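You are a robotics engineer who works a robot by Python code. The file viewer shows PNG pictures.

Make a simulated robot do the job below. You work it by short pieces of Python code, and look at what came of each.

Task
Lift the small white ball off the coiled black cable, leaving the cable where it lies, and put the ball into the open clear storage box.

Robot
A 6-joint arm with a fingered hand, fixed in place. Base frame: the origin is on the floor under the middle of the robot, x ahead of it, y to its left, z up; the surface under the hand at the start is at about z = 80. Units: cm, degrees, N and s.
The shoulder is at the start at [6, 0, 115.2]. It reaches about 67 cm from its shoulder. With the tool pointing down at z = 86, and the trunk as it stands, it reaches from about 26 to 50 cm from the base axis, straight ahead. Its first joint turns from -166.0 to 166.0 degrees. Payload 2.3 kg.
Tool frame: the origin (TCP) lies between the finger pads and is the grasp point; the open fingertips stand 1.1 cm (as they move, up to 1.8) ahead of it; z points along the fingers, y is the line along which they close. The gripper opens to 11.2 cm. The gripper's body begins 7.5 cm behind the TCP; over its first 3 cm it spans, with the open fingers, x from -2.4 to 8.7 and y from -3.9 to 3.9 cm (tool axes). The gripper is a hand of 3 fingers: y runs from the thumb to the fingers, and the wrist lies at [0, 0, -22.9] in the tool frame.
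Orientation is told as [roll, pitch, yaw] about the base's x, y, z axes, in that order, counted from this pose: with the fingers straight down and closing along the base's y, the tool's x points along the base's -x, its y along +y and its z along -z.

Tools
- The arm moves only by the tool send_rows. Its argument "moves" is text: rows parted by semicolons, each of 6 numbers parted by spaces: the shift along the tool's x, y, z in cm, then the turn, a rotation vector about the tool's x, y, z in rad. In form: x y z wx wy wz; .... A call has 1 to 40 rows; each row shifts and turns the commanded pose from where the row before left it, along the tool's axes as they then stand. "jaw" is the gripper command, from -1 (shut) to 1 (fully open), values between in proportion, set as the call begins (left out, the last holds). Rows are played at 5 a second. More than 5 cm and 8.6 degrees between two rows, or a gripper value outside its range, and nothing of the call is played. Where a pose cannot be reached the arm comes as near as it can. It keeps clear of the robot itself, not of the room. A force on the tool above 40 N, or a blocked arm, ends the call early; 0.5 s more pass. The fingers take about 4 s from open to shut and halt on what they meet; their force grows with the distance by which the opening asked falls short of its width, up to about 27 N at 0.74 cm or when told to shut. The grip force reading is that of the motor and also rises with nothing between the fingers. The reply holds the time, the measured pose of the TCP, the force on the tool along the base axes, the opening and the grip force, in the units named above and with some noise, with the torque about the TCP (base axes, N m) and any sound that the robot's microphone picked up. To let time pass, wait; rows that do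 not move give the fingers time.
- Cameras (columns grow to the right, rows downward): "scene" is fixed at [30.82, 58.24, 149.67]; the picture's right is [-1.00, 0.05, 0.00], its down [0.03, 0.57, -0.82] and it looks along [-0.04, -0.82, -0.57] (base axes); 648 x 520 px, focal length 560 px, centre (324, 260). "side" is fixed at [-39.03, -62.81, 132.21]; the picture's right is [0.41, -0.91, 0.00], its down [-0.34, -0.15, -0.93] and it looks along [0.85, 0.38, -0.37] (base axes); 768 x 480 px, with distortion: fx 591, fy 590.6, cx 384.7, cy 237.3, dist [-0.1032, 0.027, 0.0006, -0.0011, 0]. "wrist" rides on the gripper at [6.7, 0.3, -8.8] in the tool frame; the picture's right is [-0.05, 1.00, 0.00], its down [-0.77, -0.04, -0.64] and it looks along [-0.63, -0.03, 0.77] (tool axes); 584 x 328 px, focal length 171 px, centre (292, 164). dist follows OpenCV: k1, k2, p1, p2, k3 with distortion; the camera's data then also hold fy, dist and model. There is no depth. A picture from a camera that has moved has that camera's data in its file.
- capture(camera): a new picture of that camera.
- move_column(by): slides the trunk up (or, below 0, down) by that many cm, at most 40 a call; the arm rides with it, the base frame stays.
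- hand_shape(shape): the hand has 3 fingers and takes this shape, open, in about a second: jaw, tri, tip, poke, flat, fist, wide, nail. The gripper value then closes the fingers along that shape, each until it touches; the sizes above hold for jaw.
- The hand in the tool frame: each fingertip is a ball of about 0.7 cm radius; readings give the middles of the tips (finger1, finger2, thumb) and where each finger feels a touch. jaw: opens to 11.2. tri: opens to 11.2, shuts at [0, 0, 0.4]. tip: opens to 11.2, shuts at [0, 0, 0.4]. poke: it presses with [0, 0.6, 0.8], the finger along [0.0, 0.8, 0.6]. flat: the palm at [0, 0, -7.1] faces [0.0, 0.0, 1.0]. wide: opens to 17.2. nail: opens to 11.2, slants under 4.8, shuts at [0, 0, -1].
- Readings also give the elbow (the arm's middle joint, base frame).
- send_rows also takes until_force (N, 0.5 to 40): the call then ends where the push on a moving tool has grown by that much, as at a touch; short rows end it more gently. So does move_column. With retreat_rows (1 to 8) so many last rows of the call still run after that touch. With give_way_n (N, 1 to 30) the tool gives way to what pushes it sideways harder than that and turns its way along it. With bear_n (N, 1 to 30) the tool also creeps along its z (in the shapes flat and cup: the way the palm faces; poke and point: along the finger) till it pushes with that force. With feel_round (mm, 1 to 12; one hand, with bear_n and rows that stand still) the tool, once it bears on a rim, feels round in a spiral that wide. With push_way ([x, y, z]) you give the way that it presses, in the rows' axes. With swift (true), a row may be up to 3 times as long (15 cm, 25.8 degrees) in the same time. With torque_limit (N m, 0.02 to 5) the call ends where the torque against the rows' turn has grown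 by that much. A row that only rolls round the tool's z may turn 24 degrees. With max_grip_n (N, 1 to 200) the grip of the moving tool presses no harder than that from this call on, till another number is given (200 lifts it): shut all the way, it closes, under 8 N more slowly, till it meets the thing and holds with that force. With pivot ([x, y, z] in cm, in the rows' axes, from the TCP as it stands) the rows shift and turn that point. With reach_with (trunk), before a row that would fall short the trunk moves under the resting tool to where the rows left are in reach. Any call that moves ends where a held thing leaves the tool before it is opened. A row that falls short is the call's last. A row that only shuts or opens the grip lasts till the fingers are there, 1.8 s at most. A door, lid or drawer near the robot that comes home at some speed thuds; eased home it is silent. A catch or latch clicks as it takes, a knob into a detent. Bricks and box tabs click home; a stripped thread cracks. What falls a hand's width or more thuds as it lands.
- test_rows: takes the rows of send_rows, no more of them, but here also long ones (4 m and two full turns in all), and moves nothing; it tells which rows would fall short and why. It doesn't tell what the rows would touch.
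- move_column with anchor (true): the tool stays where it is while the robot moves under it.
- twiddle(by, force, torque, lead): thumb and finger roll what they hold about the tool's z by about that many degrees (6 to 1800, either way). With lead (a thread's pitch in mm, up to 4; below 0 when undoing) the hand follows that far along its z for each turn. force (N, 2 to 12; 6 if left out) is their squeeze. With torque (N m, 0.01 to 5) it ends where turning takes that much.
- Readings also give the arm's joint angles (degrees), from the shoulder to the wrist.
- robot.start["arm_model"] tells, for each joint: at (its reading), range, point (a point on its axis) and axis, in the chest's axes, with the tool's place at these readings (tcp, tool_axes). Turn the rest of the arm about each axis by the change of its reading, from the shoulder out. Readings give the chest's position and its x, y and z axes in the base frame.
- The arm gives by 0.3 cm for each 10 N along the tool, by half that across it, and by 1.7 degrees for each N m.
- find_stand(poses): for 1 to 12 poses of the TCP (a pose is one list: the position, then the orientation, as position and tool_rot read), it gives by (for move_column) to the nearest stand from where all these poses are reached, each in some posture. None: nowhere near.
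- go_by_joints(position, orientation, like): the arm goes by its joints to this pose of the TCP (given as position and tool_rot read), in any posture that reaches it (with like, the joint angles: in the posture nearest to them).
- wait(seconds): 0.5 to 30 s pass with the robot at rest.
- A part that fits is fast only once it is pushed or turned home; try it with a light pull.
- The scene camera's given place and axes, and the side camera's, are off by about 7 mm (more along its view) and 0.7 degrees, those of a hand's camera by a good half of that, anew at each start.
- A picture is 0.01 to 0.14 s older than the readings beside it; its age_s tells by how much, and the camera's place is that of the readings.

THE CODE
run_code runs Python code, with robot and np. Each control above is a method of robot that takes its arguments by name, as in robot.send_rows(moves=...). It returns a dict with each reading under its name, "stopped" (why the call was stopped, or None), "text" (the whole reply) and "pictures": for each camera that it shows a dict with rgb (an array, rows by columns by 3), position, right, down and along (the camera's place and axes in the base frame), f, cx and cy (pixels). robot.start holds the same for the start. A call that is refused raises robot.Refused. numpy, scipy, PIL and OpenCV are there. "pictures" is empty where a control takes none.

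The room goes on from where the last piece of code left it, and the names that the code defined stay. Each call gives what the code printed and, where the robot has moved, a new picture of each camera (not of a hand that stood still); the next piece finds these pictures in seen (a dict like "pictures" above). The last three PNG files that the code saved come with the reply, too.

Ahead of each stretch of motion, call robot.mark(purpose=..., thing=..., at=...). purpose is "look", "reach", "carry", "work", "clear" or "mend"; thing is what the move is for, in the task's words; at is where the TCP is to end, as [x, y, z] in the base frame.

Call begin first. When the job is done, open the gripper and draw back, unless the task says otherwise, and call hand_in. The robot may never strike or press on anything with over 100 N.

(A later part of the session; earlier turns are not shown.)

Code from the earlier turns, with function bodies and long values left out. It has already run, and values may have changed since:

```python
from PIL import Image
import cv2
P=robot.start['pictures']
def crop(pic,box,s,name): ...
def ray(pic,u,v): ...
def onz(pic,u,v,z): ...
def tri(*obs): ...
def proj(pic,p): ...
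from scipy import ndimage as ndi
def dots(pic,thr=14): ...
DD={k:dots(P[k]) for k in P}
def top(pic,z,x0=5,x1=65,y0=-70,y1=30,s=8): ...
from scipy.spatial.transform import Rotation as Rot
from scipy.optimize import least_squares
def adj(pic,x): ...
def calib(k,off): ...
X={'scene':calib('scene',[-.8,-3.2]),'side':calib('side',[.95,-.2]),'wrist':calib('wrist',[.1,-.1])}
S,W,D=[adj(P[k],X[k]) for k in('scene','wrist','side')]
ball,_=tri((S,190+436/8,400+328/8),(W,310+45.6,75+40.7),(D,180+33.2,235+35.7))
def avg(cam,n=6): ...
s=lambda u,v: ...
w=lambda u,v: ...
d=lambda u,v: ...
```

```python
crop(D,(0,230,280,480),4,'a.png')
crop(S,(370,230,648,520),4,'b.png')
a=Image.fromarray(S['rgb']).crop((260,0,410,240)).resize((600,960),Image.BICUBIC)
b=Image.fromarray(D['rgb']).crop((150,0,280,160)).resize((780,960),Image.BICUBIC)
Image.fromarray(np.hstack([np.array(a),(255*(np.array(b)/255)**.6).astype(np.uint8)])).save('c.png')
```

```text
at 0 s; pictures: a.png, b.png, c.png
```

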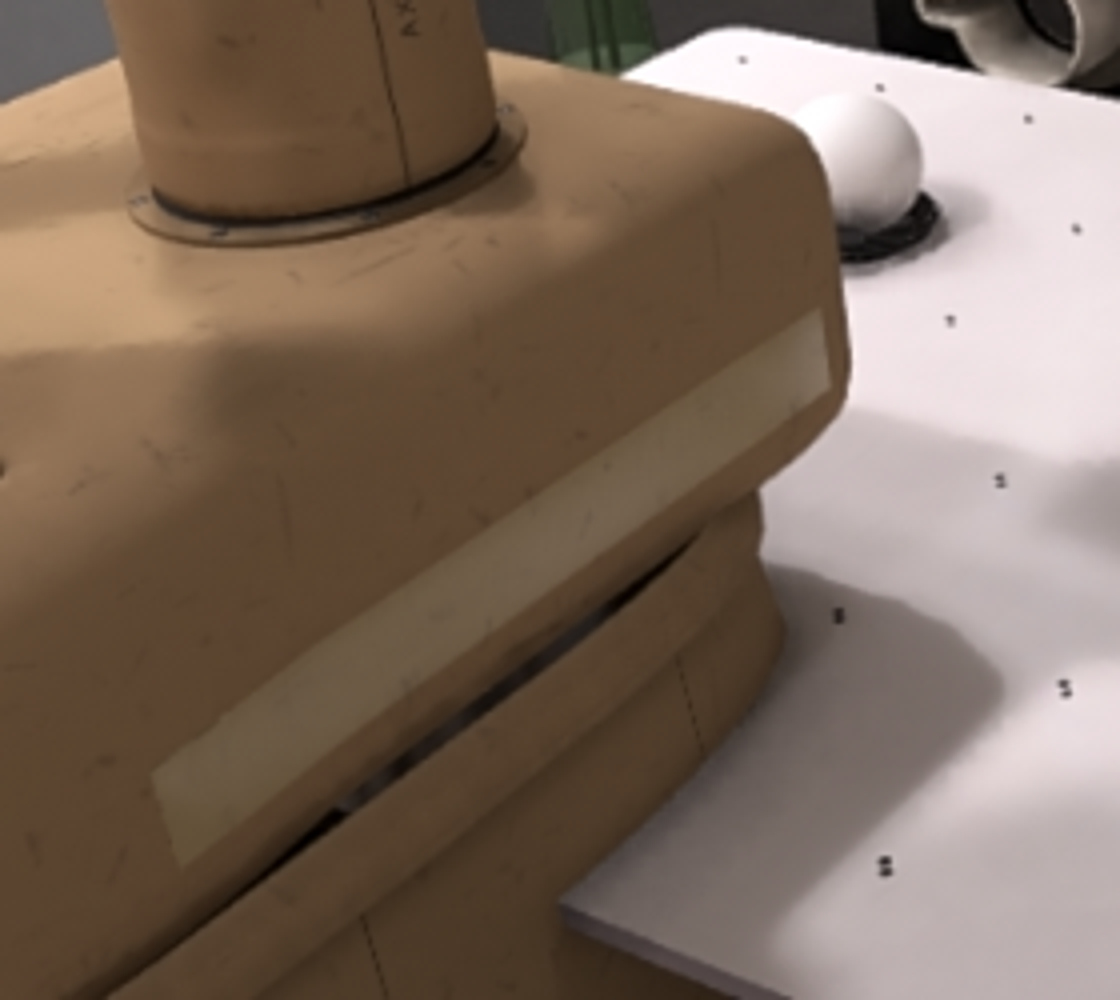

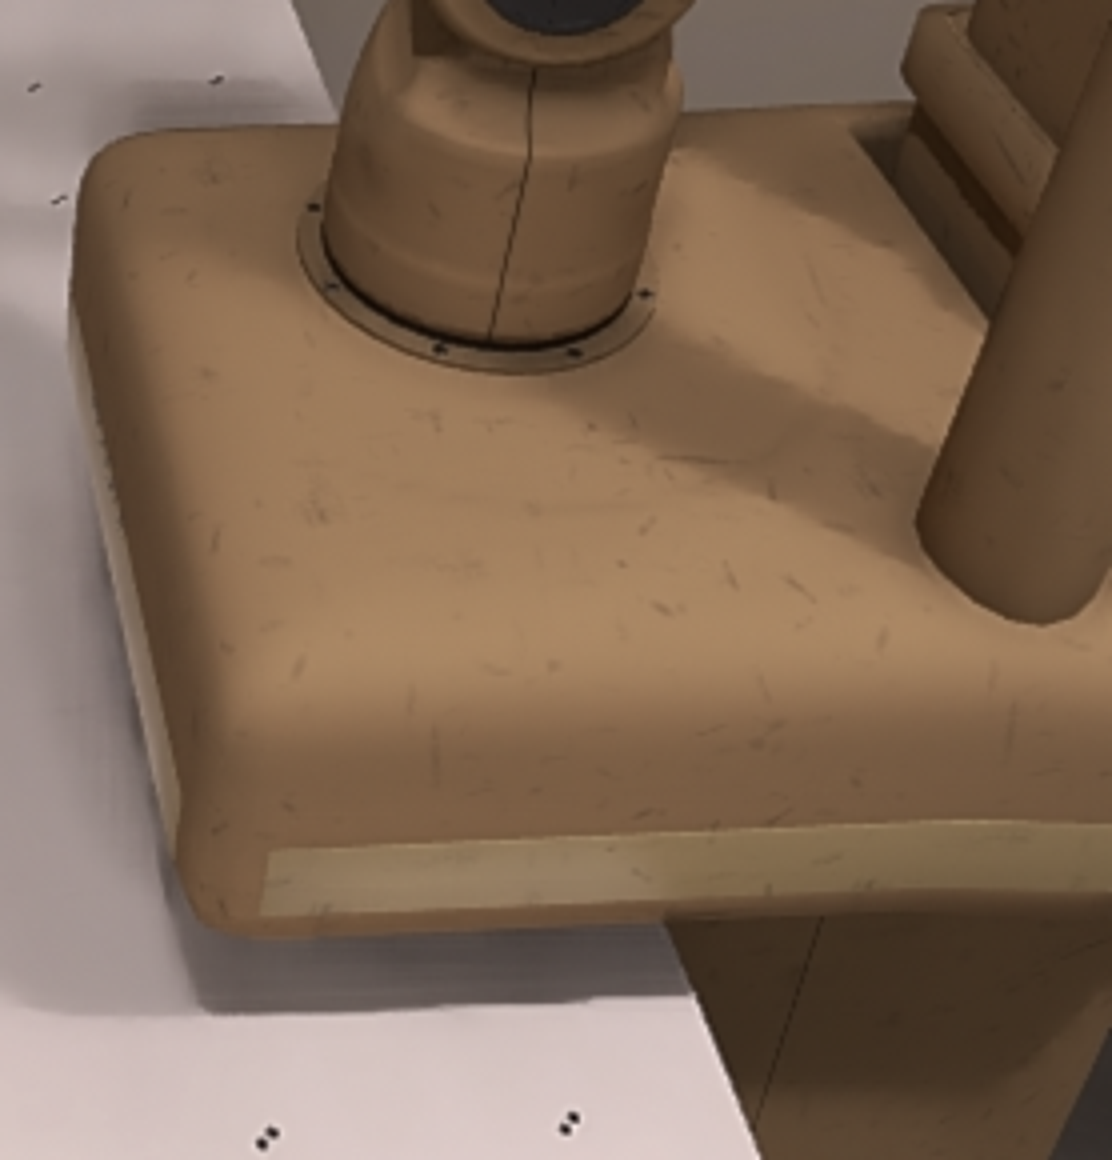

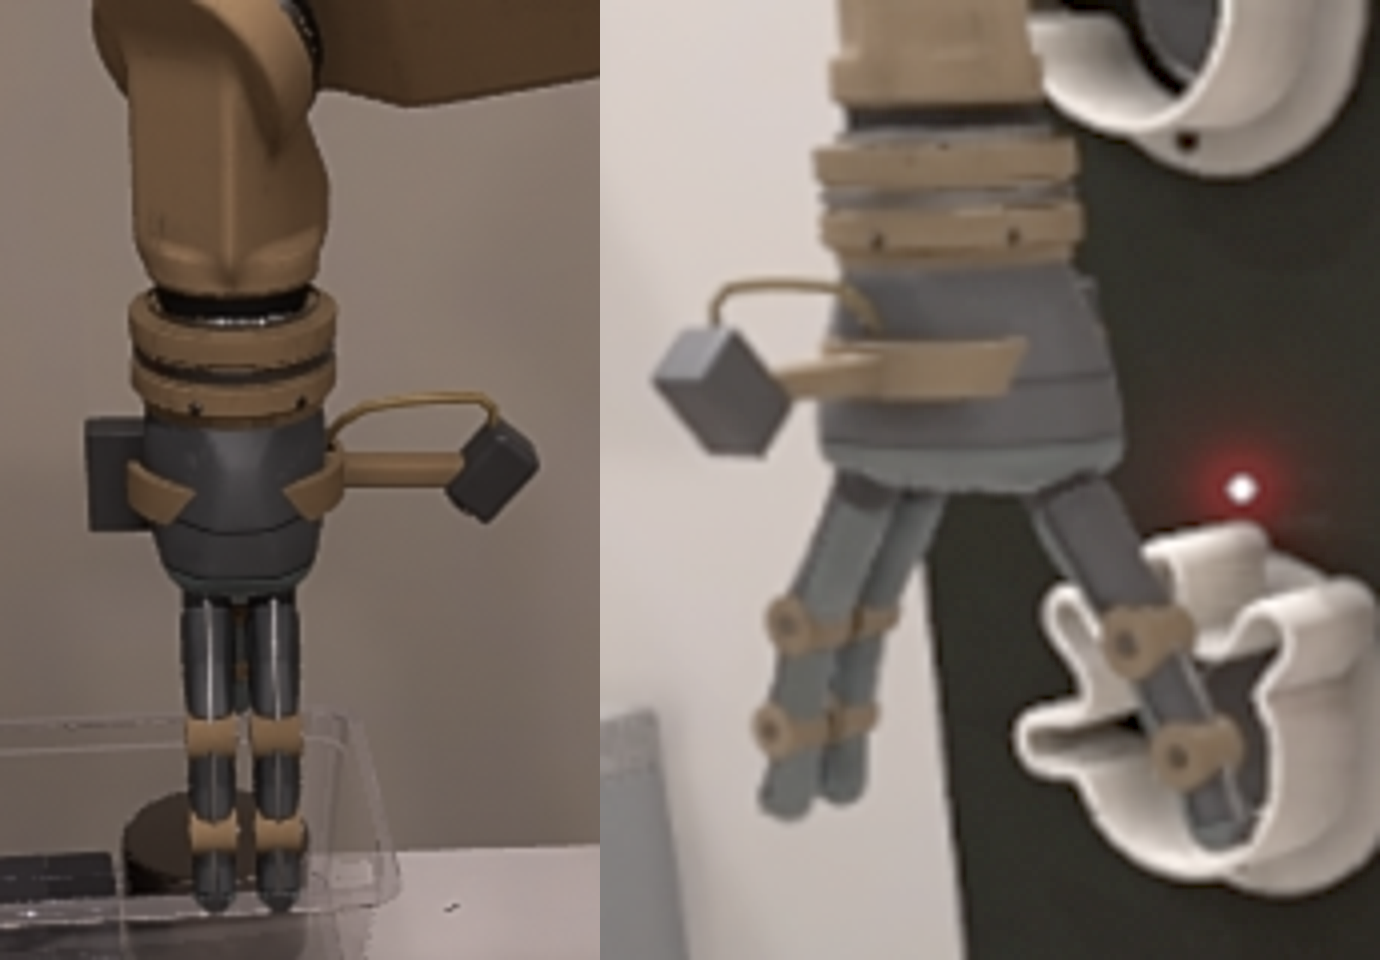

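```python
def mirror(pic):
    q=dict(pic);M=np.array([1,-1,1.])
    for k in('position','right','down','along'): q[k]=np.array(pic[k])*M
    return q
Sm=mirror(S)
print('tape top',tri((Sm,437,442.5),(D,205,308)),'tape bottom',tri((Sm,435,459),(D,207.5,327)))
for u,v in((565,905),(700,760),(785,635)): print(onz(D,u/4,230+v/4,80))
AM=robot.start['arm_model'];C0=np.array(robot.start['chest position']) if 'chest position' in robot.start else None
print([k for k in robot.start])
for pose in ([38,-50.3,88,0,0,0],[38,-50.3,88,0,-50,-57],[38,-50.3,85,0,-45,-57],[38,-50.3,85,0,-55,-57],[38,-50.3,85,0,55,123],[40.5,9.8,84,0,0,0],[40.5,9.8,84,0,0,180]):
    r=robot.find_stand(poses=[pose]);print(pose,r['text'])
```

```text
tape top (array([ 14.62, -14.35,  92.05]), [2.81, 2.81]) tape bottom (array([ 14.59, -14.54,  89.14]), [2.95, 2.95])
[ -0.76048028 -12.0493024   80.        ]
[  6.48711903 -11.03090566  80.        ]
[13.23700998 -8.96912934 80.        ]
['stopped', 'text', 'time', 'position', 'tool_rot', 'force', 'wrist_torque', 'width', 'grip_force', 'shape', 'fingertips', 'joint angles', 'elbow', 'trunk travel left (down, up)', 'chest position', 'chest axes', 'pictures', 'arm_model']
[38, -50.3, 88, 0, 0, 0] by: None
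[38, -50.3, 88, 0, -50, -57] by: -10.0
[38, -50.3, 85, 0, -45, -57] by: None
[38, -50.3, 85, 0, -55, -57] by: -20.0
[38, -50.3, 85, 0, 55, 123] by: -20.0
[40.5, 9.8, 84, 0, 0, 0] by: -10.0
[40.5, 9.8, 84, 0, 0, 180] by: -10.0
at 0 s; pictures: scene, wrist, side
```

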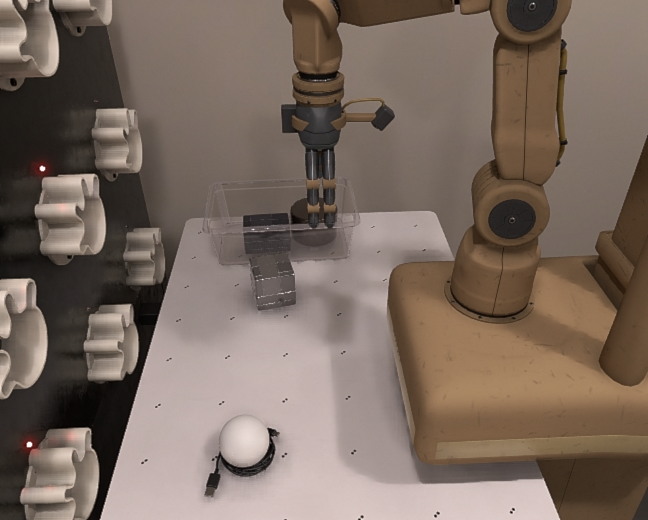

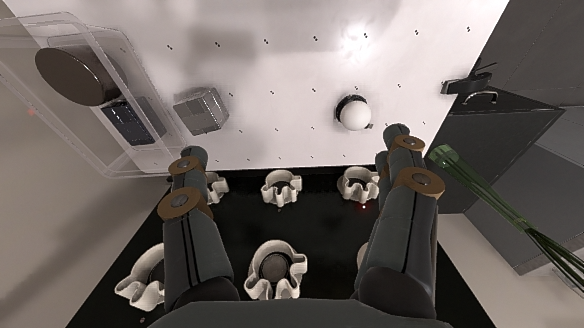

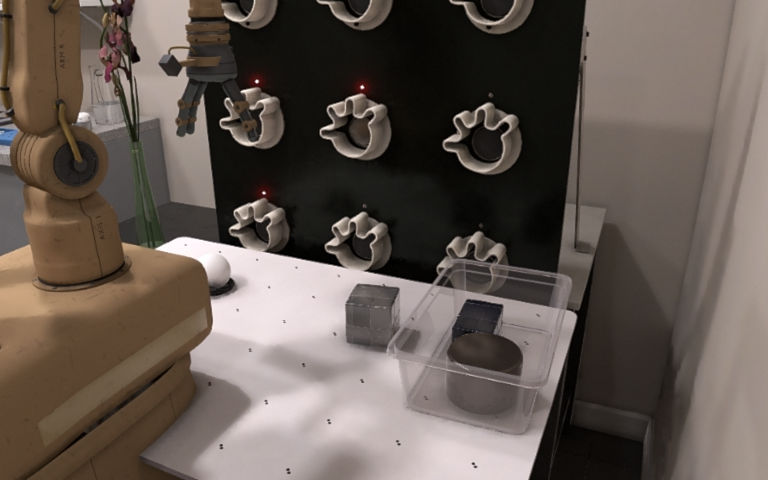

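```python
def ony(pic,u,v,y):
    o,d=ray(pic,u,v); return (o+d*(y-o[1])/d[1]).round(1)
print('flange',tri((S,370+476/4,230+272/4),(D,327/4,230+165/4)))
for wv in (13,15,17,19):
    print(wv,'S tape top',ony(S,437,442.5,wv),'bot',ony(S,435,459,wv),'edge',ony(S,437,465,wv),'| D top',ony(D,205,308,-wv),ony(D,100,376.5,-wv),'bot',ony(D,207.5,327,-wv),'edge',ony(D,200,345,-wv))
C0=np.array(robot.start['chest position']);CA=np.array(robot.start['chest axes']).T
def fk(q,dz=0):
    R=np.eye(3);t=np.zeros(3);pts=[]
    for i in range(7):
        a=np.array(AM['axis'][i]);p=np.array(AM['point'][i]);pts.append(C0+CA@(R@p+t)+[0,0,dz])
        if not a.any(): continue
        Ri=Rot.from_rotvec(a/np.linalg.norm(a)*np.radians(q[i]-AM['at'][i])).as_matrix()
        t=t+R@(p-Ri@p);R=R@Ri
    return C0+CA@(R@np.array(AM['tcp'])+t)+[0,0,dz],CA@R@np.array(AM['tool_axes']).T,np.array(pts)
print(fk(AM['at'])[:2])
for e in (2,5,10,15,20,25,30):
    q=list(AM['at']);q[3]=e;pts=fk(q)[2];print(e,np.linalg.norm(pts[5]-pts[1]))
R0=np.diag([-1.,1,-1])
def Rof(rpy): return Rot.from_euler('xyz',rpy,degrees=True).as_matrix()@R0
def rpyof(R): return Rot.from_matrix(R@R0).as_euler('xyz',degrees=True)
def rows(p0,Ra,poses):
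    out=[]
    for p,R in poses:
        out.append(np.r_[Ra.T@(np.array(p)-p0),Rot.from_matrix(Ra.T@R).as_rotvec()]);p0=np.array(p);Ra=R
    return '; '.join(' '.join('%.4f'%x for x in r) for r in out)
p0=np.array(robot.start['position']);Rs=Rof(robot.start['tool_rot'])
print(robot.test_rows(moves=rows(p0,Rs,[([40.5,9.8,95],Rof([0,0,0])),([40.5,9.8,83.5],Rof([0,0,0]))]))['text'])
for z,t in ((88,45),(88,50),(86,50),(86,55),(84,55),(84,60)):
    print(z,t,robot.test_rows(moves=rows(p0,Rs,[([36,-30,104],Rof([0,-20,-40])),([37.5,-50.3,z],Rof([0,-t,-58]))]))['text'])
```

```text
flange (array([  5.85,   0.48, 100.14]), [0.03, 0.03])
13 S tape top [14.1 13.  85.5] bot [14.  13.  81.8] edge [13.5 13.  80.4] | D top [ 13.1 -13.   94.3] [ -4.4 -13.   94.5] bot [ 13.  -13.   91.4] edge [ 11.2 -13.   89.7]
15 S tape top [14.9 15.  88.3] bot [14.7 15.  84.8] edge [14.3 15.  83.4] | D top [ 11.  -15.   95.8] [ -5.8 -15.   96. ] bot [ 10.9 -15.   93.1] edge [  9.1 -15.   91.4]
17 S tape top [15.6 17.  91.1] bot [15.5 17.  87.7] edge [15.1 17.  86.4] | D top [  8.8 -17.   97.3] [ -7.2 -17.   97.5] bot [  8.8 -17.   94.7] edge [  7.1 -17.   93.1]
19 S tape top [16.3 19.  93.9] bot [16.2 19.  90.7] edge [15.8 19.  89.4] | D top [  6.7 -19.   98.9] [ -8.6 -19.   99. ] bot [  6.7 -19.   96.3] edge [  5.1 -19.   94.8]
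(array([ 29.069701,  -5.1069  , 114.095645]), array([[-9.99999660e-01,  1.89881000e-03,  7.00340000e-04],
       [ 1.90000000e-03,  1.00000136e+00,  7.00000000e-04],
       [-7.01700000e-04,  7.01190000e-04, -1.00000170e+00]]))
2 44.090255944691684
5 44.211887946854766
10 44.34734612890252
15 44.39851647101348
20 44.36530112245524
25 44.24776360674899
30 44.04612870679426
every row is in reach
fingertips at the last pose, as now bent (base frame): [[39.5, 15.9, 83.0], [41.5, 15.9, 83.0], [40.5, 3.4, 83.1]]
88 45 would fall short: row 2 (row 2: the arm is stretched; short by 0.4 cm and 0.0 degrees; the last pose is in reach with the trunk moved by -5.0 cm; with reach_with the robot looks for a place from which the rows are in reach)
fingertips at the last pose, as now bent (base frame): [[42.6, -46.8, 86.9], [43.3, -48.0, 88.3], [32.3, -54.0, 87.7]]
88 50 every row is in reach
fingertips at the last pose, as now bent (base frame): [[42.6, -46.9, 86.9], [43.3, -48.0, 88.4], [32.3, -54.0, 87.7]]
86 50 every row is in reach
fingertips at the last pose, as now bent (base frame): [[42.6, -46.9, 84.9], [43.3, -48.0, 86.4], [32.3, -54.0, 85.7]]
86 55 would fall short: row 2 (row 2: joint 6 at its end (1 is at the shoulder); short by 10.1 cm and 15.0 degrees; another posture of the arm reaches the last pose; with reach_with the robot looks for a place from which the rows are in reach)
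fingertips at the last pose, as now bent (base frame): [[42.7, -47.0, 84.8], [43.3, -48.0, 86.5], [32.3, -54.0, 85.7]]
84 55 would fall short: row 2 (row 2: the arm can't take that pose from this posture; short by 12.4 cm and 17.0 degrees; another posture of the arm reaches the last pose; with reach_with the robot looks for a place from which the rows are in reach)
fingertips at the last pose, as now bent (base frame): [[42.7, -47.0, 82.8], [43.3, -48.0, 84.5], [32.3, -54.0, 83.7]]
84 60 would fall short: row 2 (row 2: the arm can't take that pose from this posture; short by 15.2 cm and 23.0 degrees; another posture of the arm reaches the last pose; with reach_with the robot looks for a place from which the rows are in reach)
fingertips at the last pose, as now bent (base frame): [[42.7, -47.1, 82.8], [43.2, -47.9, 84.6], [32.3, -54.1, 83.7]]
at 0 s; pictures: scene, wrist, side
```

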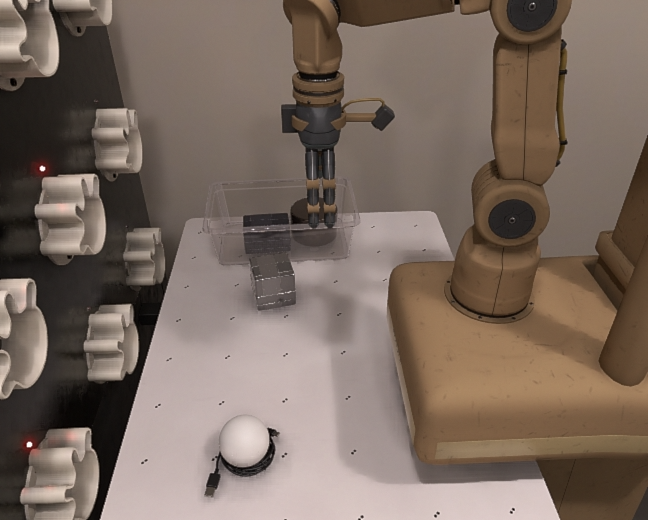

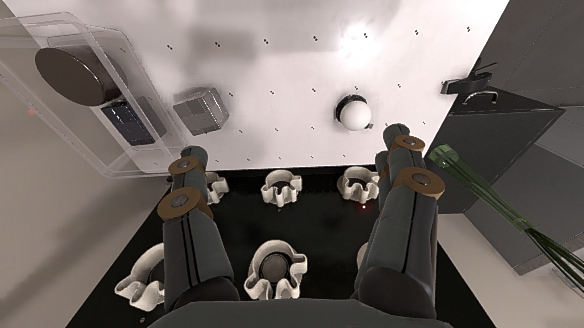

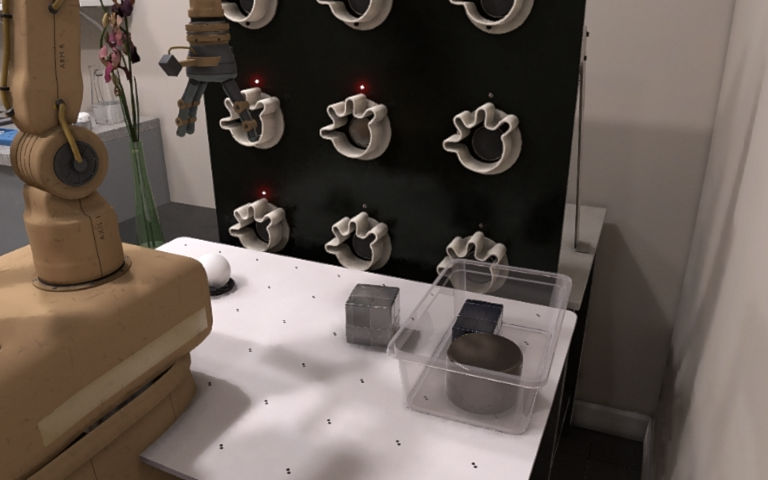

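```python
def onx(pic,u,v,x):
    o,d=ray(pic,u,v); return (o+d*(x-o[0])/d[0])
tl=lambda p:(Rs.T@(p-p0)).round(2)
for n,(u,v),x in (('f k1',(790,627),1.85),('f k2',(772,733),1.8),('f tip',(785,797),1),('f base',(860,490),1),('t k1',(1127,645),.85),('t k2',(1178,758),.8),('t tip',(1222,820),0),('t base',(1068,495),0)):
    print(n,tl(onx(D,150+(u-600)/6,v/6,p0[0]-x)))
for n,(u,v),y in (('box lo',(90,530),1.5),('box hi',(85,432),1.5),('box hi far',(85,420),-1.5),('flange',(130,385),0),('flange2',(130,312),0),('cam',(540,465),0)):
    print(n,tl(ony(S,260+u/4,v/4,p0[1]+y)))
print('plug',tri((S,277.5,433.5),(W,349.5,96.5)),'usb',tri((S,190+152/8,400+765/8),(W,310+62.5,75+51.5)))
print('tip check',proj(S,p0+Rs@[1,6.27,.45]),(260+279/4,893/4))
Image.fromarray(np.hstack([top(c,80.3,30,55,-58,-42,30) for c in(S,W,D)])).save('a.png')
Image.fromarray(np.hstack([top(c,90.5,15,55,-60,-32,17) for c in(S,W,D)])).save('b.png')
```

```text
f k1 [ 1.85  4.89 -3.98]
f k2 [ 1.81  5.93 -1.29]
f tip [1.01 6.52 0.53]
f base [ 0.99  2.97 -7.25]
t k1 [ 0.84 -4.56 -3.9 ]
t k2 [ 0.79 -5.74 -1.29]
t tip [-0.01 -6.28  0.32]
t base [-0.02 -2.52 -7.21]
box lo [-4.26  1.5  -9.37]
box hi [ -4.27   1.5  -12.37]
box hi far [ -4.37  -1.5  -11.57]
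flange [ -2.97  -0.   -13.17]
flange2 [-2.880e+00 -1.000e-02 -1.528e+01]
cam [  9.23  -0.03 -10.5 ]
plug (array([36.  ,  7.99, 82.39]), [0.08, 0.08]) usb (array([45.04, 16.09, 80.5 ]), [0.0, 0.0])
tip check [329.01043373 223.06479596] (329.75, 223.25)
at 0 s; pictures: a.png, b.png
```

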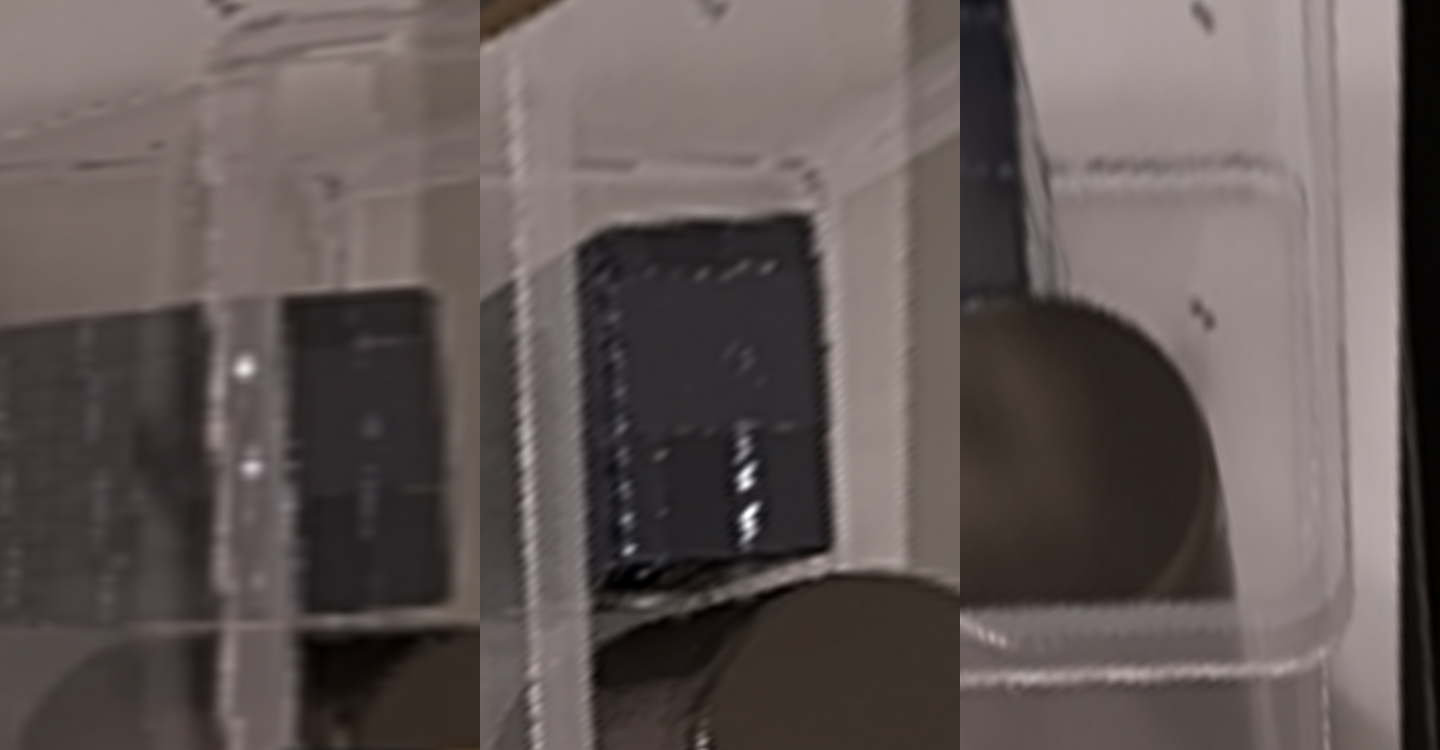

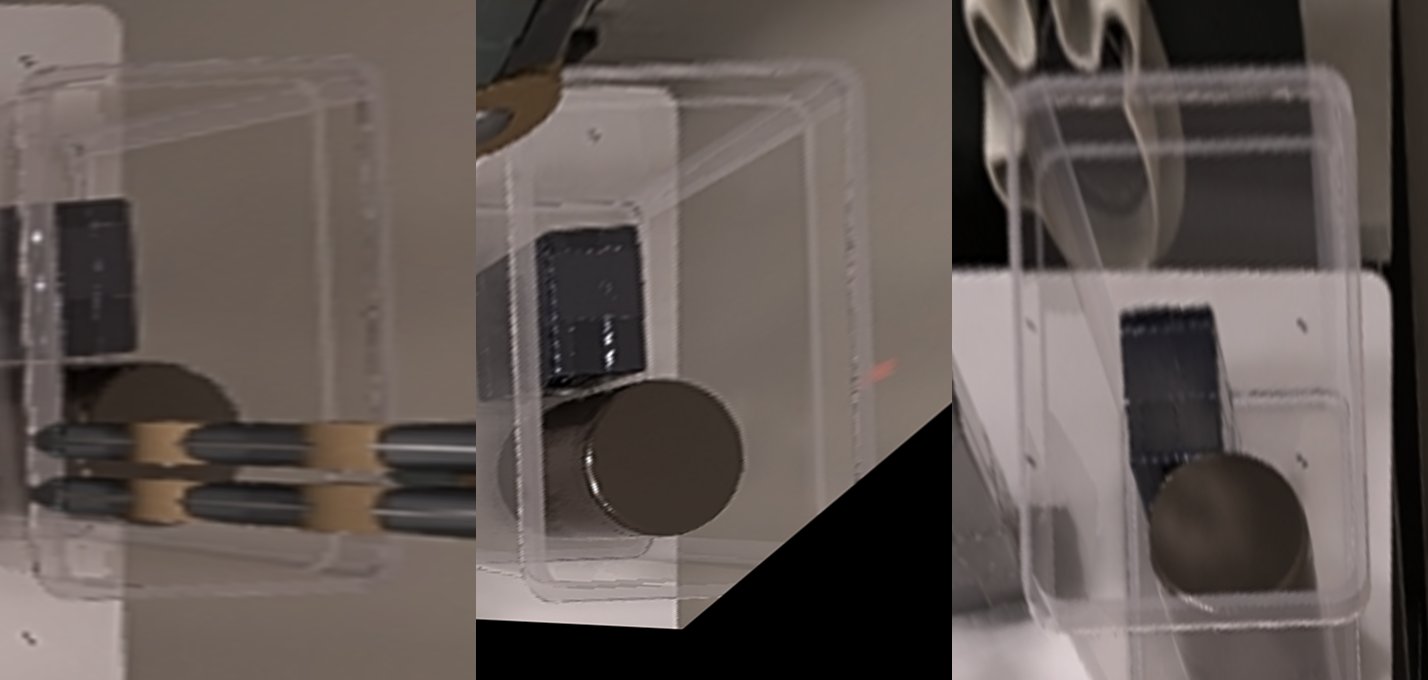

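```python
def sdbox(p,c,h,yaw):
    q=(p-c)@Rot.from_euler('z',yaw,degrees=True).as_matrix();d=abs(q)-h
    return np.linalg.norm(np.maximum(d,0),axis=-1)+np.minimum(d.max(-1),0)
ENV=dict(blk=np.array([39,-43.3,83.5]),blkh=np.array([4.8,2.85,3.45]),blkyaw=3.5,cyl=np.array([28.7,-47.2]),box=np.array([35.4,-45.8]),boxyaw=1.9,hw=7.85)
def sd(p):
    a=sdbox(p,ENV['blk'],ENV['blkh'],ENV['blkyaw'])
    d=np.stack([np.linalg.norm(p[:,:2]-ENV['cyl'],axis=1)-4.95,p[:,2]-87.1],1)
    b=np.linalg.norm(np.maximum(d,0),axis=1)+np.minimum(d.max(1),0)
    q=(p-np.r_[ENV['box'],80])@Rot.from_euler('z',ENV['boxyaw'],degrees=True).as_matrix()
    zz=np.clip(q[:,2],0,10.7)
    ins=np.minimum(13.7+.11*zz-abs(q[:,0]),ENV['hw']+.11*zz-abs(q[:,1]))
    h=np.maximum(ins,-ins-1.4);d=np.stack([h,q[:,2]-10.8],1)
    c=np.linalg.norm(np.maximum(d,0),axis=1)+np.minimum(d.max(1),0)
    e=sdbox(p,np.array([37.5,-26.2,83.7]),np.array([3.8,3.6,3.8]),12)
    return np.stack([a,b,c,e,p[:,2]-80.25],1)
def seg(a,b,r,n=5): return [np.r_[np.array(a)+(np.array(b)-a)*t,r] for t in np.linspace(0,1,n)]
def hand(ty,k1=None,k2=None,tz=.5):
    L=[]
    k1=k1 or (4.6,-3.9);k2=k2 or (ty+.7,-1.2)
    for x,s_ in((1,1),(-1,1),(0,-1)):
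        L+=seg([x,s_*2.7,-7.3],[x,s_*k1[0],k1[1]],.85)+seg([x,s_*k1[0],k1[1]],[x,s_*k2[0],k2[1]],.8)+seg([x,s_*k2[0],k2[1]],[x,s_*ty,tz],.7,4)
    for z in(-8.1,-9.5,-11):
        for x in(-1.4,1.4): L+=seg([x,-2.9,z],[x,2.9,z],1.)
    for z in(-9.3,-10.6,-12): L+=seg([-4,-1.5,z],[-4,1.5,z],.4,3)
    L+=seg([0,0,-13],[0,0,-23],3.3)+seg([3,0,-9.8],[7.8,0,-9.8],1.7)
    return np.array(L)
HH=np.vstack([hand(4.1),hand(4.7)]);BR=3.42;BO=np.array([0,0,.4])
SH=np.array([6.0,0.03,115.15])
def clear(pb,R,H=None):
    H=HH if H is None else H
    t=pb-R@BO
    return (sd(t+H[:,:3]@R.T)-H[:,3:]).min(0),(sd(pb[None])-BR)[0],np.linalg.norm(t-22.9*R[:,2]-SH)
def Rtar(az,tilt,roll): return Rof([0,-tilt,az])@Rot.from_euler('z',roll,degrees=True).as_matrix()
from scipy.optimize import minimize
for roll in range(0,360,20):
    def cons(x):
        h,b,r=clear(x[:3],Rtar(x[3]*10,x[4]*10,roll));return np.r_[h-.5,b[:3]-.3,b[4],44.0-r,-48.5-x[1]]
    best=None
    for xs in (37,39.5):
        r=minimize(lambda x:x[2],[xs,-50.2,89,-5.8,5.2],constraints={'type':'ineq','fun':cons},method='SLSQP')
        if cons(r.x).min()>-.02 and(best is None or r.fun<best.fun): best=r
    if best is not None: print(roll,best.x.round(2),clear(best.x[:3],Rtar(best.x[3]*10,best.x[4]*10,roll))[0].round(1))
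```

```text
0 [ 36.56 -50.74  87.7   -6.38   4.62] [0.5 0.9 0.5 7.9 6. ]
20 [ 39.46 -49.82  87.46  -4.14   5.8 ] [0.5 0.5 0.5 7.7 4.7]
40 [ 39.13 -50.81  89.1   -4.17   5.97] [1.  0.5 0.5 7.2 5.5]
60 [ 39.47 -50.76  89.12  -6.12   5.28] [0.5 0.5 0.5 8.3 4.9]
80 [ 39.56 -50.85  89.55  -4.37   5.76] [0.5 0.5 2.1 9.2 4.6]
100 [ 34.59 -48.5   90.66  -6.62   3.31] [ 0.5  0.5  2.4 12.   7.1]
120 [ 35.06 -48.5   90.48  -5.91   3.36] [ 0.5  1.7  1.9 11.8  7.2]
140 [ 35.47 -50.96  89.56  -7.32   4.49] [ 0.5  3.6  0.5 12.2  6.4]
160 [ 36.48 -50.78  87.99  -7.94   5.61] [0.5 0.9 1.1 8.3 5.7]
180 [ 39.73 -50.49  87.1   -6.1    5.77] [0.5 0.5 0.5 8.3 5.3]
200 [ 41.13 -49.75  87.1   -5.15   5.95] [0.5 0.5 1.1 8.1 3.9]
220 [ 40.9  -49.82  88.19  -4.69   5.67] [0.5 0.5 1.7 9.6 4. ]
240 [ 40.21 -50.79  89.23  -4.41   6.17] [ 0.5  0.5  1.6 10.4  4.2]
260 [ 39.41 -50.94  90.39  -4.01   6.02] [ 0.5  0.5  2.6 12.   5.2]
280 [ 36.5  -51.04  90.91  -6.4    4.41] [ 0.5  0.5  2.2 13.6  6.5]
300 [ 34.68 -51.13  90.82  -6.59   4.09] [ 0.5  0.5  1.6 14.   6.8]
320 [ 34.64 -51.07  90.14  -7.42   4.31] [ 0.5  2.2  0.8 13.   6.5]
340 [ 35.95 -50.91  89.01  -7.81   4.99] [0.5 2.6 0.5 8.1 6. ]
at 0 s; pictures: none, as the robot has not moved
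```

```python
def opt(dz,rolls,m=.5,reach=44.0):
    global SH
    SH=np.array([6.0,0.03,115.15+dz]);res=[]
    for roll in rolls:
        def cons(x):
            h,b,r=clear(x[:3],Rtar(*(x[3:]*10)));return np.r_[h-m,b[:3]-.3,b[4],reach-r,-48.5-x[1]]
        best=None
        for xs in (37,39.5,42):
          for az in(-5,-6.3):
            r=minimize(lambda x:x[2],[xs,-50.2,88,az,5.2,roll/10],constraints={'type':'ineq','fun':cons},method='SLSQP')
            if cons(r.x).min()>-.02 and(best is None or r.fun<best.fun): best=r
        if best is not None: print(dz,best.x.round(2),clear(best.x[:3],Rtar(*(best.x[3:]*10)))[0].round(1));res.append(best.x)
    SH=np.array([6.0,0.03,115.15]);return res
for dz in (0,-6,-14): opt(dz,(10,190))
```

```text
0 [ 38.67 -50.61  87.12  -4.94   5.46   1.37] [0.5 0.5 0.5 7.9 4.9]
0 [ 41.05 -49.76  86.73  -5.54   6.06  18.86] [0.5 0.5 0.7 7.3 4.3]
-6 [ 39.04 -50.54  86.65  -4.98   4.72   1.64] [0.5 0.5 0.7 7.5 4.7]
-6 [ 42.58 -49.66  85.49  -5.32   5.4   18.56] [0.5 1.9 0.6 8.1 3.3]
-14 [ 39.2  -50.52  86.52  -4.88   4.59   1.78] [0.5 0.5 0.7 7.5 4.5]
-14 [ 43.11 -49.63  84.85  -5.43   5.07  18.26] [0.5 2.6 0.5 8.5 2.9]
at 0 s; pictures: none, as the robot has not moved
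```

```python
def q7(x): return np.r_[x[0],x[1],0,x[2:6]]
def ik(p,R,q0,dz=0):
    x0=np.delete(np.array(q0,float),2)
    def f(x):
        t,Rr,_=fk(q7(x),dz);return np.r_[t-p,20*Rot.from_matrix(Rr@R.T).as_rotvec(),1e-4*(x-x0)]
    r=least_squares(f,x0);return q7(r.x),np.linalg.norm(r.fun[:6])
def optq(dz,starts,m=.5,q5=12,el=27):
    out=[]
    for x0 in starts:
        def pose(x):
            t,R,_=fk(q7(x*10),dz);return t+R@BO,R
        def cons(x):
            pb,R=pose(x);h,b,r=clear(pb,R);return np.r_[h-m,b[:3]-.3,b[4],-48.5-pb[1],x[4]-q5/10,x[2]-el/10]
        r=minimize(lambda x:pose(x)[0][2],np.array(x0)/10,constraints={'type':'ineq','fun':cons},method='SLSQP',options=dict(maxiter=80))
        pb,R=pose(r.x)
        if cons(r.x).min()>-.03:
            print(dz,(r.x*10).round(0),pb.round(2),rpyof(R).round(0),'tilt %.0f'%np.degrees(np.arccos(-R[2,2])),clear(pb,R)[0].round(1));out.append((pb,R,q7(r.x*10)))
    return out
st=[]
for az,roll in ((-58,180),(-48,195),(-68,170),(-55,5)):
    q,e=ik(np.array([36.5,-49.5,90]),Rtar(az,43,roll),[58,95,0,35,-55,25,(-100 if roll<90 else 80)]);print(q.round(0),round(e,2));st.append(np.delete(q,2))
O={dz:optq(dz,st) for dz in (0,-5)}
```

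```text
[59. 82.  0. 40. -3. 17. 84.] 0.0
[62. 84.  0. 36. 22. 24. 62.] 0.0
[ 55.  84.   0.  36. -33.  23. 110.] 0.0
[  60.   82.    0.   40.    7.   18. -104.] 0.0
0 [58. 94. 27. 18. 12. 66.] [ 39.03 -49.99  87.22] [ -3.  49. 123.] tilt 49 [0.5 0.5 0.5 9.8 5.3]
0 [58. 94. 27. 18. 12. 66.] [ 39.03 -49.99  87.22] [ -3.  49. 123.] tilt 49 [0.5 0.5 0.5 9.8 5.3]
0 [ 55.  94.  27. -32.  12. 117.] [ 38.54 -50.4   87.29] [  4.  50. 123.] tilt 50 [0.5 0.5 0.5 9.4 5.7]
0 [  60.   94.   27.   32.   12. -121.] [ 38.11 -50.63  87.13] [ 14. -49. -70.] tilt 50 [0.5 0.5 0.7 7.9 5.4]
-5 [ 55.  90.  27. -10.  13. 107.] [ 40.97 -50.3   85.62] [-15.  50. 104.] tilt 52 [0.5 0.5 0.5 8.8 3. ]
-5 [57. 90. 27. 21. 14. 76.] [ 41.16 -50.05  85.61] [-20.  49. 103.] tilt 52 [0.5 0.5 0.5 9.  2.8]
-5 [ 55.  90.  27. -11.  13. 108.] [ 40.97 -50.31  85.62] [-15.  50. 104.] tilt 52 [0.5 0.5 0.5 8.8 3. ]
-5 [  60.   87.   27.   15.   24. -106.] [ 39.04 -50.54  86.65] [ 17. -45. -73.] tilt 47 [0.5 0.5 0.7 7.5 4.7]
at 0 s; pictures: none, as the robot has not moved
```

```python
def ease(n,a=.2):
    t=(np.arange(n)+.5)/n;v=np.minimum(1,np.minimum(t,1-t)/a);return np.cumsum(v)/v.sum()
def bez(pts,t):
    pts=[np.array(p,float) for p in pts]
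    while len(pts)>1: pts=[a+(b-a)*t for a,b in zip(pts,pts[1:])]
    return pts[0]
pre=np.array([40.45,9.8,94.]);YG=-150
path=[(bez([p0,[35,2,114],[40.45,9.8,106],pre],t),Rof([0,-.1*(1-t),-.1*(1-t)+YG*t])) for t in ease(22,.15)]
mv=rows(p0,Rs,path);T=robot.test_rows(moves=mv)['text'];print(T)
q=AM['at']
for p,R in path: q,e=ik(p,R,q)
print(q.round(0),e)
if T.startswith('every row'):
    robot.mark(purpose='reach',thing='small white ball',at=[40.45,9.8,83.9])
    r=robot.send_rows(moves=mv,jaw=.7);print(r['text']);cp,cR=path[-1]
```

```text
every row is in reach
fingertips at the last pose, as now bent (base frame): [[44.4, 4.8, 93.5], [42.7, 3.8, 93.5], [37.3, 15.2, 93.6]]
[-16.  45.   0.  88. -14.  55.  61.] 1.009673991301432e-07
time: 5.4
position: [40.41, 9.79, 93.97]
tool_rot: [0.1, -0.1, -149.9]
force: [-0.9, 0.5, -0.5]
wrist_torque: [0.0, -0.01, -0.03]
width: 9.45
grip_force: 0.2
shape: jaw
fingertips: [[1.09, 5.35, 0.49], [-0.95, 5.47, 0.5], [0.04, -5.54, 0.32]]
joint angles: [-15.6, 45.1, 0.0, 88.2, -14.5, 54.5, 61.1]
elbow: [23.77, 4.96, 129.0]
joints allow a turn about the tool's z of: [110.0, -230.0]
trunk travel left (down, up): [-50.7, 8.3]
chest position: [-0.0, 0.22, 115.24]
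chest axes: [[1.0, 0.0, 0.0002], [0.0, 1.0, -0.0015], [-0.0002, 0.0015, 1.0]]
at 5 s; pictures: scene, wrist, side
```

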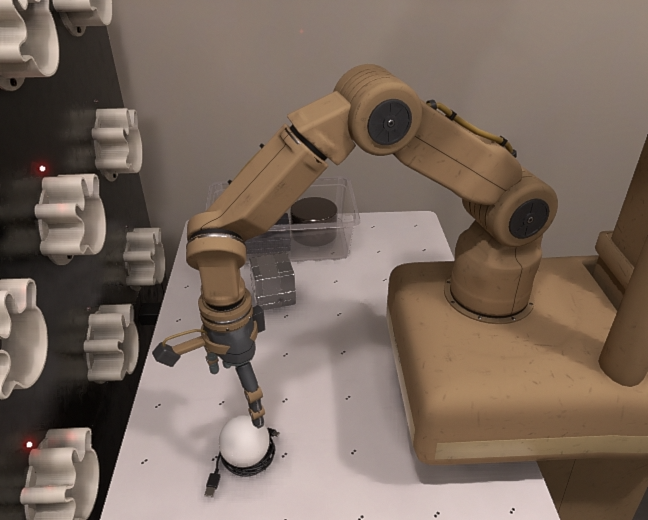

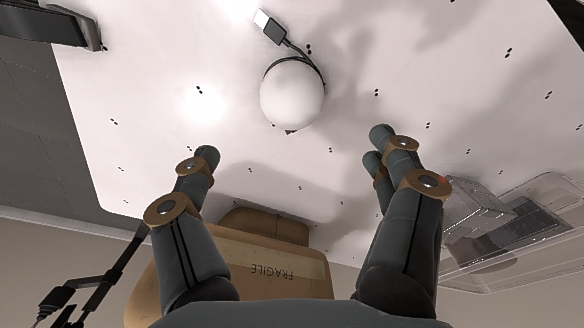

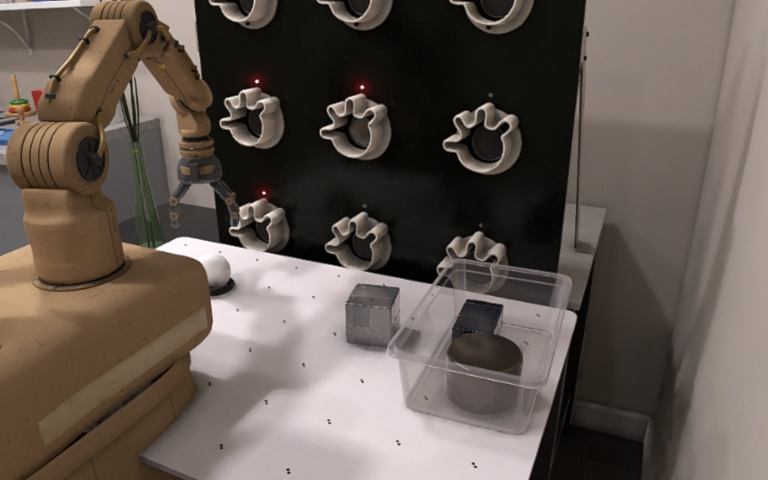

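```python
W1=dict(seen['wrist']);P['w1']=W1;DD['w1']=dots(W1);print(DD['w1'].round(1))
crop(W1,(240,40,345,145),9,'a.png')
im=Image.fromarray(np.asarray(W1['rgb']).astype(np.uint8)).crop((110,180,370,310)).resize((1300,650),Image.BICUBIC).rotate(180)
Image.fromarray((255*(np.array(im)/255)**.65).astype(np.uint8)).save('b.png')
print(proj(W1,ball))
```

```text
[[ 4.524e+02  1.000e+00  5.510e+01 -1.000e-01]
 [ 5.479e+02  1.100e+00  5.930e+01 -8.300e+00]
 [ 7.200e+01  1.160e+01  3.740e+01  3.240e+01]
 [ 2.856e+02  3.110e+01  4.570e+01  1.310e+01]
 [ 2.716e+02  3.910e+01  4.440e+01  1.410e+01]
 [ 7.540e+01  4.620e+01  3.400e+01  3.280e+01]
 [ 5.828e+02  5.000e+01  5.930e+01 -1.690e+01]
 [ 1.994e+02  8.980e+01  3.540e+01  2.010e+01]
 [ 3.764e+02  9.240e+01  4.540e+01  1.000e-01]
 [ 5.485e+02  9.500e+01  5.540e+01 -1.980e+01]
 [ 1.142e+02  1.218e+02  2.530e+01  3.020e+01]
 [ 4.279e+02  1.254e+02  4.540e+01 -9.900e+00]
 [ 5.790e+02  1.273e+02  5.540e+01 -2.980e+01]
 [ 4.034e+02  1.358e+02  4.260e+01 -8.200e+00]
 [ 3.305e+02  1.502e+02  3.540e+01  0.000e+00]
 [ 4.682e+02  1.515e+02  4.540e+01 -1.990e+01]
 [ 1.210e+02  1.691e+02  1.530e+01  3.020e+01]
 [ 2.502e+02  1.700e+02  2.540e+01  1.010e+01]
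 [ 5.009e+02  1.723e+02  4.540e+01 -2.980e+01]
 [ 4.322e+02  1.716e+02  3.990e+01 -1.870e+01]
 [ 4.496e+02  1.761e+02  4.060e+01 -2.260e+01]
 [ 1.781e+02  1.790e+02  1.720e+01  2.120e+01]
 [ 2.132e+02  1.827e+02  1.920e+01  1.520e+01]
 [ 4.782e+02  1.835e+02  4.190e+01 -2.930e+01]
 [ 3.738e+02  1.863e+02  3.230e+01 -1.230e+01]
 [ 3.002e+02  1.881e+02  2.540e+01  0.000e+00]
 [ 4.841e+02  1.873e+02  4.180e+01 -3.140e+01]
 [ 5.283e+02  1.895e+02  4.550e+01 -3.980e+01]
 [ 4.555e+02  1.930e+02  3.830e+01 -2.820e+01]
 [ 4.915e+02  1.947e+02  4.130e+01 -3.510e+01]
 [ 1.260e+02  2.017e+02  5.100e+00  3.020e+01]
 [ 3.418e+02  2.029e+02  2.540e+01 -1.000e+01]
 [ 1.467e+02  2.092e+02  4.200e+00  2.650e+01]
 [ 3.771e+02  2.156e+02  2.540e+01 -2.000e+01]
 [ 4.689e+02  2.163e+02  3.480e+01 -3.890e+01]
 [ 5.580e+02  2.157e+02  4.430e+01 -5.690e+01]
 [ 3.800e+02  2.247e+02  2.290e+01 -2.350e+01]
 [ 3.771e+02  2.320e+02  2.000e+01 -2.540e+01]
 [ 3.752e+02  2.368e+02  1.800e+01 -2.670e+01]
 [ 3.712e+02  2.469e+02  1.320e+01 -2.990e+01]
 [ 3.267e+02  2.510e+02  5.300e+00 -2.010e+01]
 [ 3.250e+02  2.569e+02  1.600e+00 -2.200e+01]
 [ 3.671e+02  2.568e+02  7.600e+00 -3.360e+01]
 [ 3.535e+02  2.576e+02  5.200e+00 -3.020e+01]]
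[290.56548332 101.83238327]
at 5 s; pictures: a.png, b.png
```

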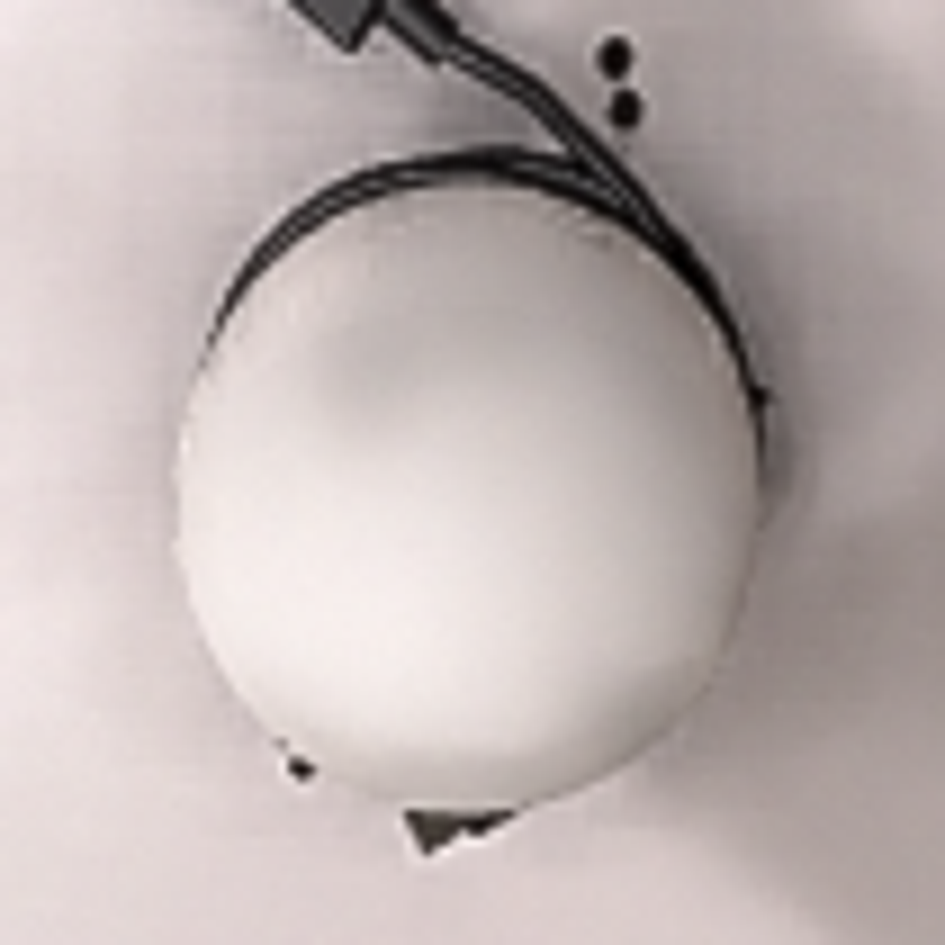

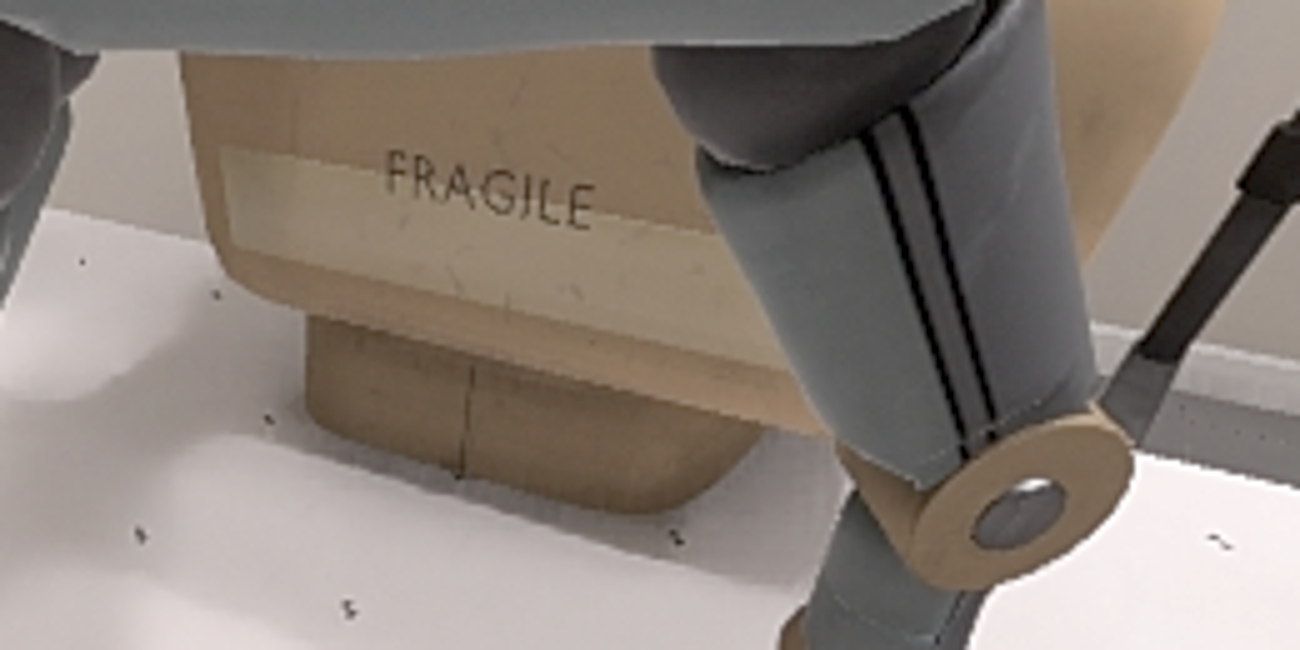

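```python
def match(k,off):
    d=DD[k];xy=d[:,2:]-off
    g=np.stack([np.round((xy[:,0]-5)/10)*10+5,np.round(xy[:,1]/10)*10],1)
    m=(abs(xy-g)<.3).all(1);return np.c_[g[m],np.full(m.sum(),80.)],d[m,:2]
def wadj(pic,x):
    C=np.array([pic['right'],pic['down'],pic['along']]).T
    return adj(pic,np.r_[C@x[:3],C@x[3:6]])
MM=[(P['wrist'],)+match('wrist',[.1,-.1]),(W1,)+match('w1',[.35,.05])]
def f(x):
    o=[x[:3]/.3,x[3:6]/.006,x[6:9]/.5]
    for pic,G,uv in MM: o.append((proj(wadj(pic,x),(G-[35,0,80])@Rot.from_euler('z',x[9]).as_matrix().T+[35,0,80]+x[6:9]).T-uv).ravel()/.3)
    return np.concatenate(o)
rr=least_squares(f,np.zeros(10),loss='soft_l1');XW=rr.x;print(XW[:3].round(2),np.degrees(XW[3:6]).round(2),XW[6:9].round(2),np.degrees(XW[9]),np.median(abs(rr.fun))*.3)
W1c=wadj(W1,XW);X['w1']=calib('w1',[.35,.05]);W1g=adj(W1,X['w1'])
edge=[(470,181),(350,207),(262,280),(205,368),(174,490),(195,620),(290,745),(420,812),(510,808),(640,750),(715,660),(760,480),(735,370),(680,277),(590,208)]
def cone(pic,uv):
    Dm=np.array([ray(pic,u,v)[1] for u,v in uv]);n=np.linalg.lstsq(Dm,np.ones(len(Dm)),rcond=None)[0]
    a=np.arccos(1/np.linalg.norm(n));n/=np.linalg.norm(n);return proj(pic,pic['position']+n),a
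uv,a=cone(W1g,[(240+u/9,40+v/9) for u,v in edge])
b2,e=tri((W1g,*uv),(S,190+436/8,400+328/8),(W,310+45.3,75+41),(D,180+33.2,235+35.7));print(b2,e,'R',np.linalg.norm(b2-W1g['position'])*np.sin(a))
print('robot frame',onz(W1c,*uv,b2[2]+XW[8]))
wr=lambda u,v:(370-u/5,310-v/5)
for x in (17,18,19): print(x,'tape',onx(W1g,*wr(500,193),x).round(1),onx(W1g,*wr(500,305),x).round(1),'edge',onx(W1g,*wr(500,362),x).round(1),'S',onx(S,370+110/4,230+470/4,x).round(1),onx(S,370+98/4,230+500/4,x).round(1))
print(onz(W1g,*wr(460,478),80))
```

```text
[-0.03  0.24  0.18] [0.2  0.09 0.15] [ 0.22 -0.04 -0.  ] -0.04891254203685405 0.11512971676094708
w1 19 [-0.55 -0.07  0.04] [-0.02 -0.3   0.02] 0.12479360952856666
[40.5   9.78 83.5 ] [0.01, 0.09, 0.08, 0.17] R 3.50064080419459
robot frame [40.74690951  9.74817055 83.49864757]
17 tape [17.   1.6 92.2] [17.   2.  88.7] edge [17.   2.2 86.7] S [17.  -3.7 87. ] [17.  -5.4 83.7]
18 tape [18.   2.  92.6] [18.   2.4 89.2] edge [18.   2.6 87.2] S [18.   0.7 91.5] [18.  -0.8 88.3]
19 tape [19.   2.4 92.9] [19.   2.7 89.7] edge [19.   2.9 87.8] S [19.   5.1 95.9] [19.   3.7 93. ]
[15.22141397  0.20493299 80.        ]
at 5 s; pictures: none, as the robot has not moved
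```

```python
G=np.array([40.72,9.75,83.95])
path=[(cp+(G-cp)*t,cR) for t in ease(8,.3)]
robot.mark(purpose='reach',thing='small white ball',at=G.tolist())
r=robot.send_rows(moves=rows(cp,cR,path));cp,cR=path[-1];print(r['stopped'],r['position'],r['force'])
if r['stopped'] is None and np.linalg.norm(np.array(r['position'])-G)<.4:
    r=robot.send_rows(moves='0 0 0 0 0 0',jaw=-1,max_grip_n=10);print(r['text'])
```

```text
None [40.65, 9.61, 84.04] [-0.3, 0.1, -0.7]
time: 9.6
position: [40.63, 9.61, 84.08]
tool_rot: [0.1, -0.1, -149.9]
force: [0.1, 0.0, 0.3]
mean force: [-0.03, 0.04, -0.04]
wrist_torque: [0.02, -0.01, -0.05]
width: 6.38
grip_force: 9.9
shape: jaw
fingertips: [[1.0, 3.79, 0.37], [-1.04, 3.77, 0.52], [0.09, -4.08, 0.4]]
touch: [[0.77, 3.34, 0.48], [-0.92, 3.28, 0.54], [0.03, -3.63, 0.37]]
joint angles: [-15.4, 63.1, 0.0, 83.1, -10.2, 39.4, 65.2]
elbow: [26.77, 5.76, 122.63]
joints allow a turn about the tool's z of: [100.0, -230.0]
trunk travel left (down, up): [-50.7, 8.3]
chest position: [-0.0, 0.22, 115.24]
chest axes: [[1.0, 0.0, 0.0002], [0.0, 1.0, -0.0015], [-0.0002, 0.0015, 1.0]]
at 10 s; pictures: scene, wrist, side
```

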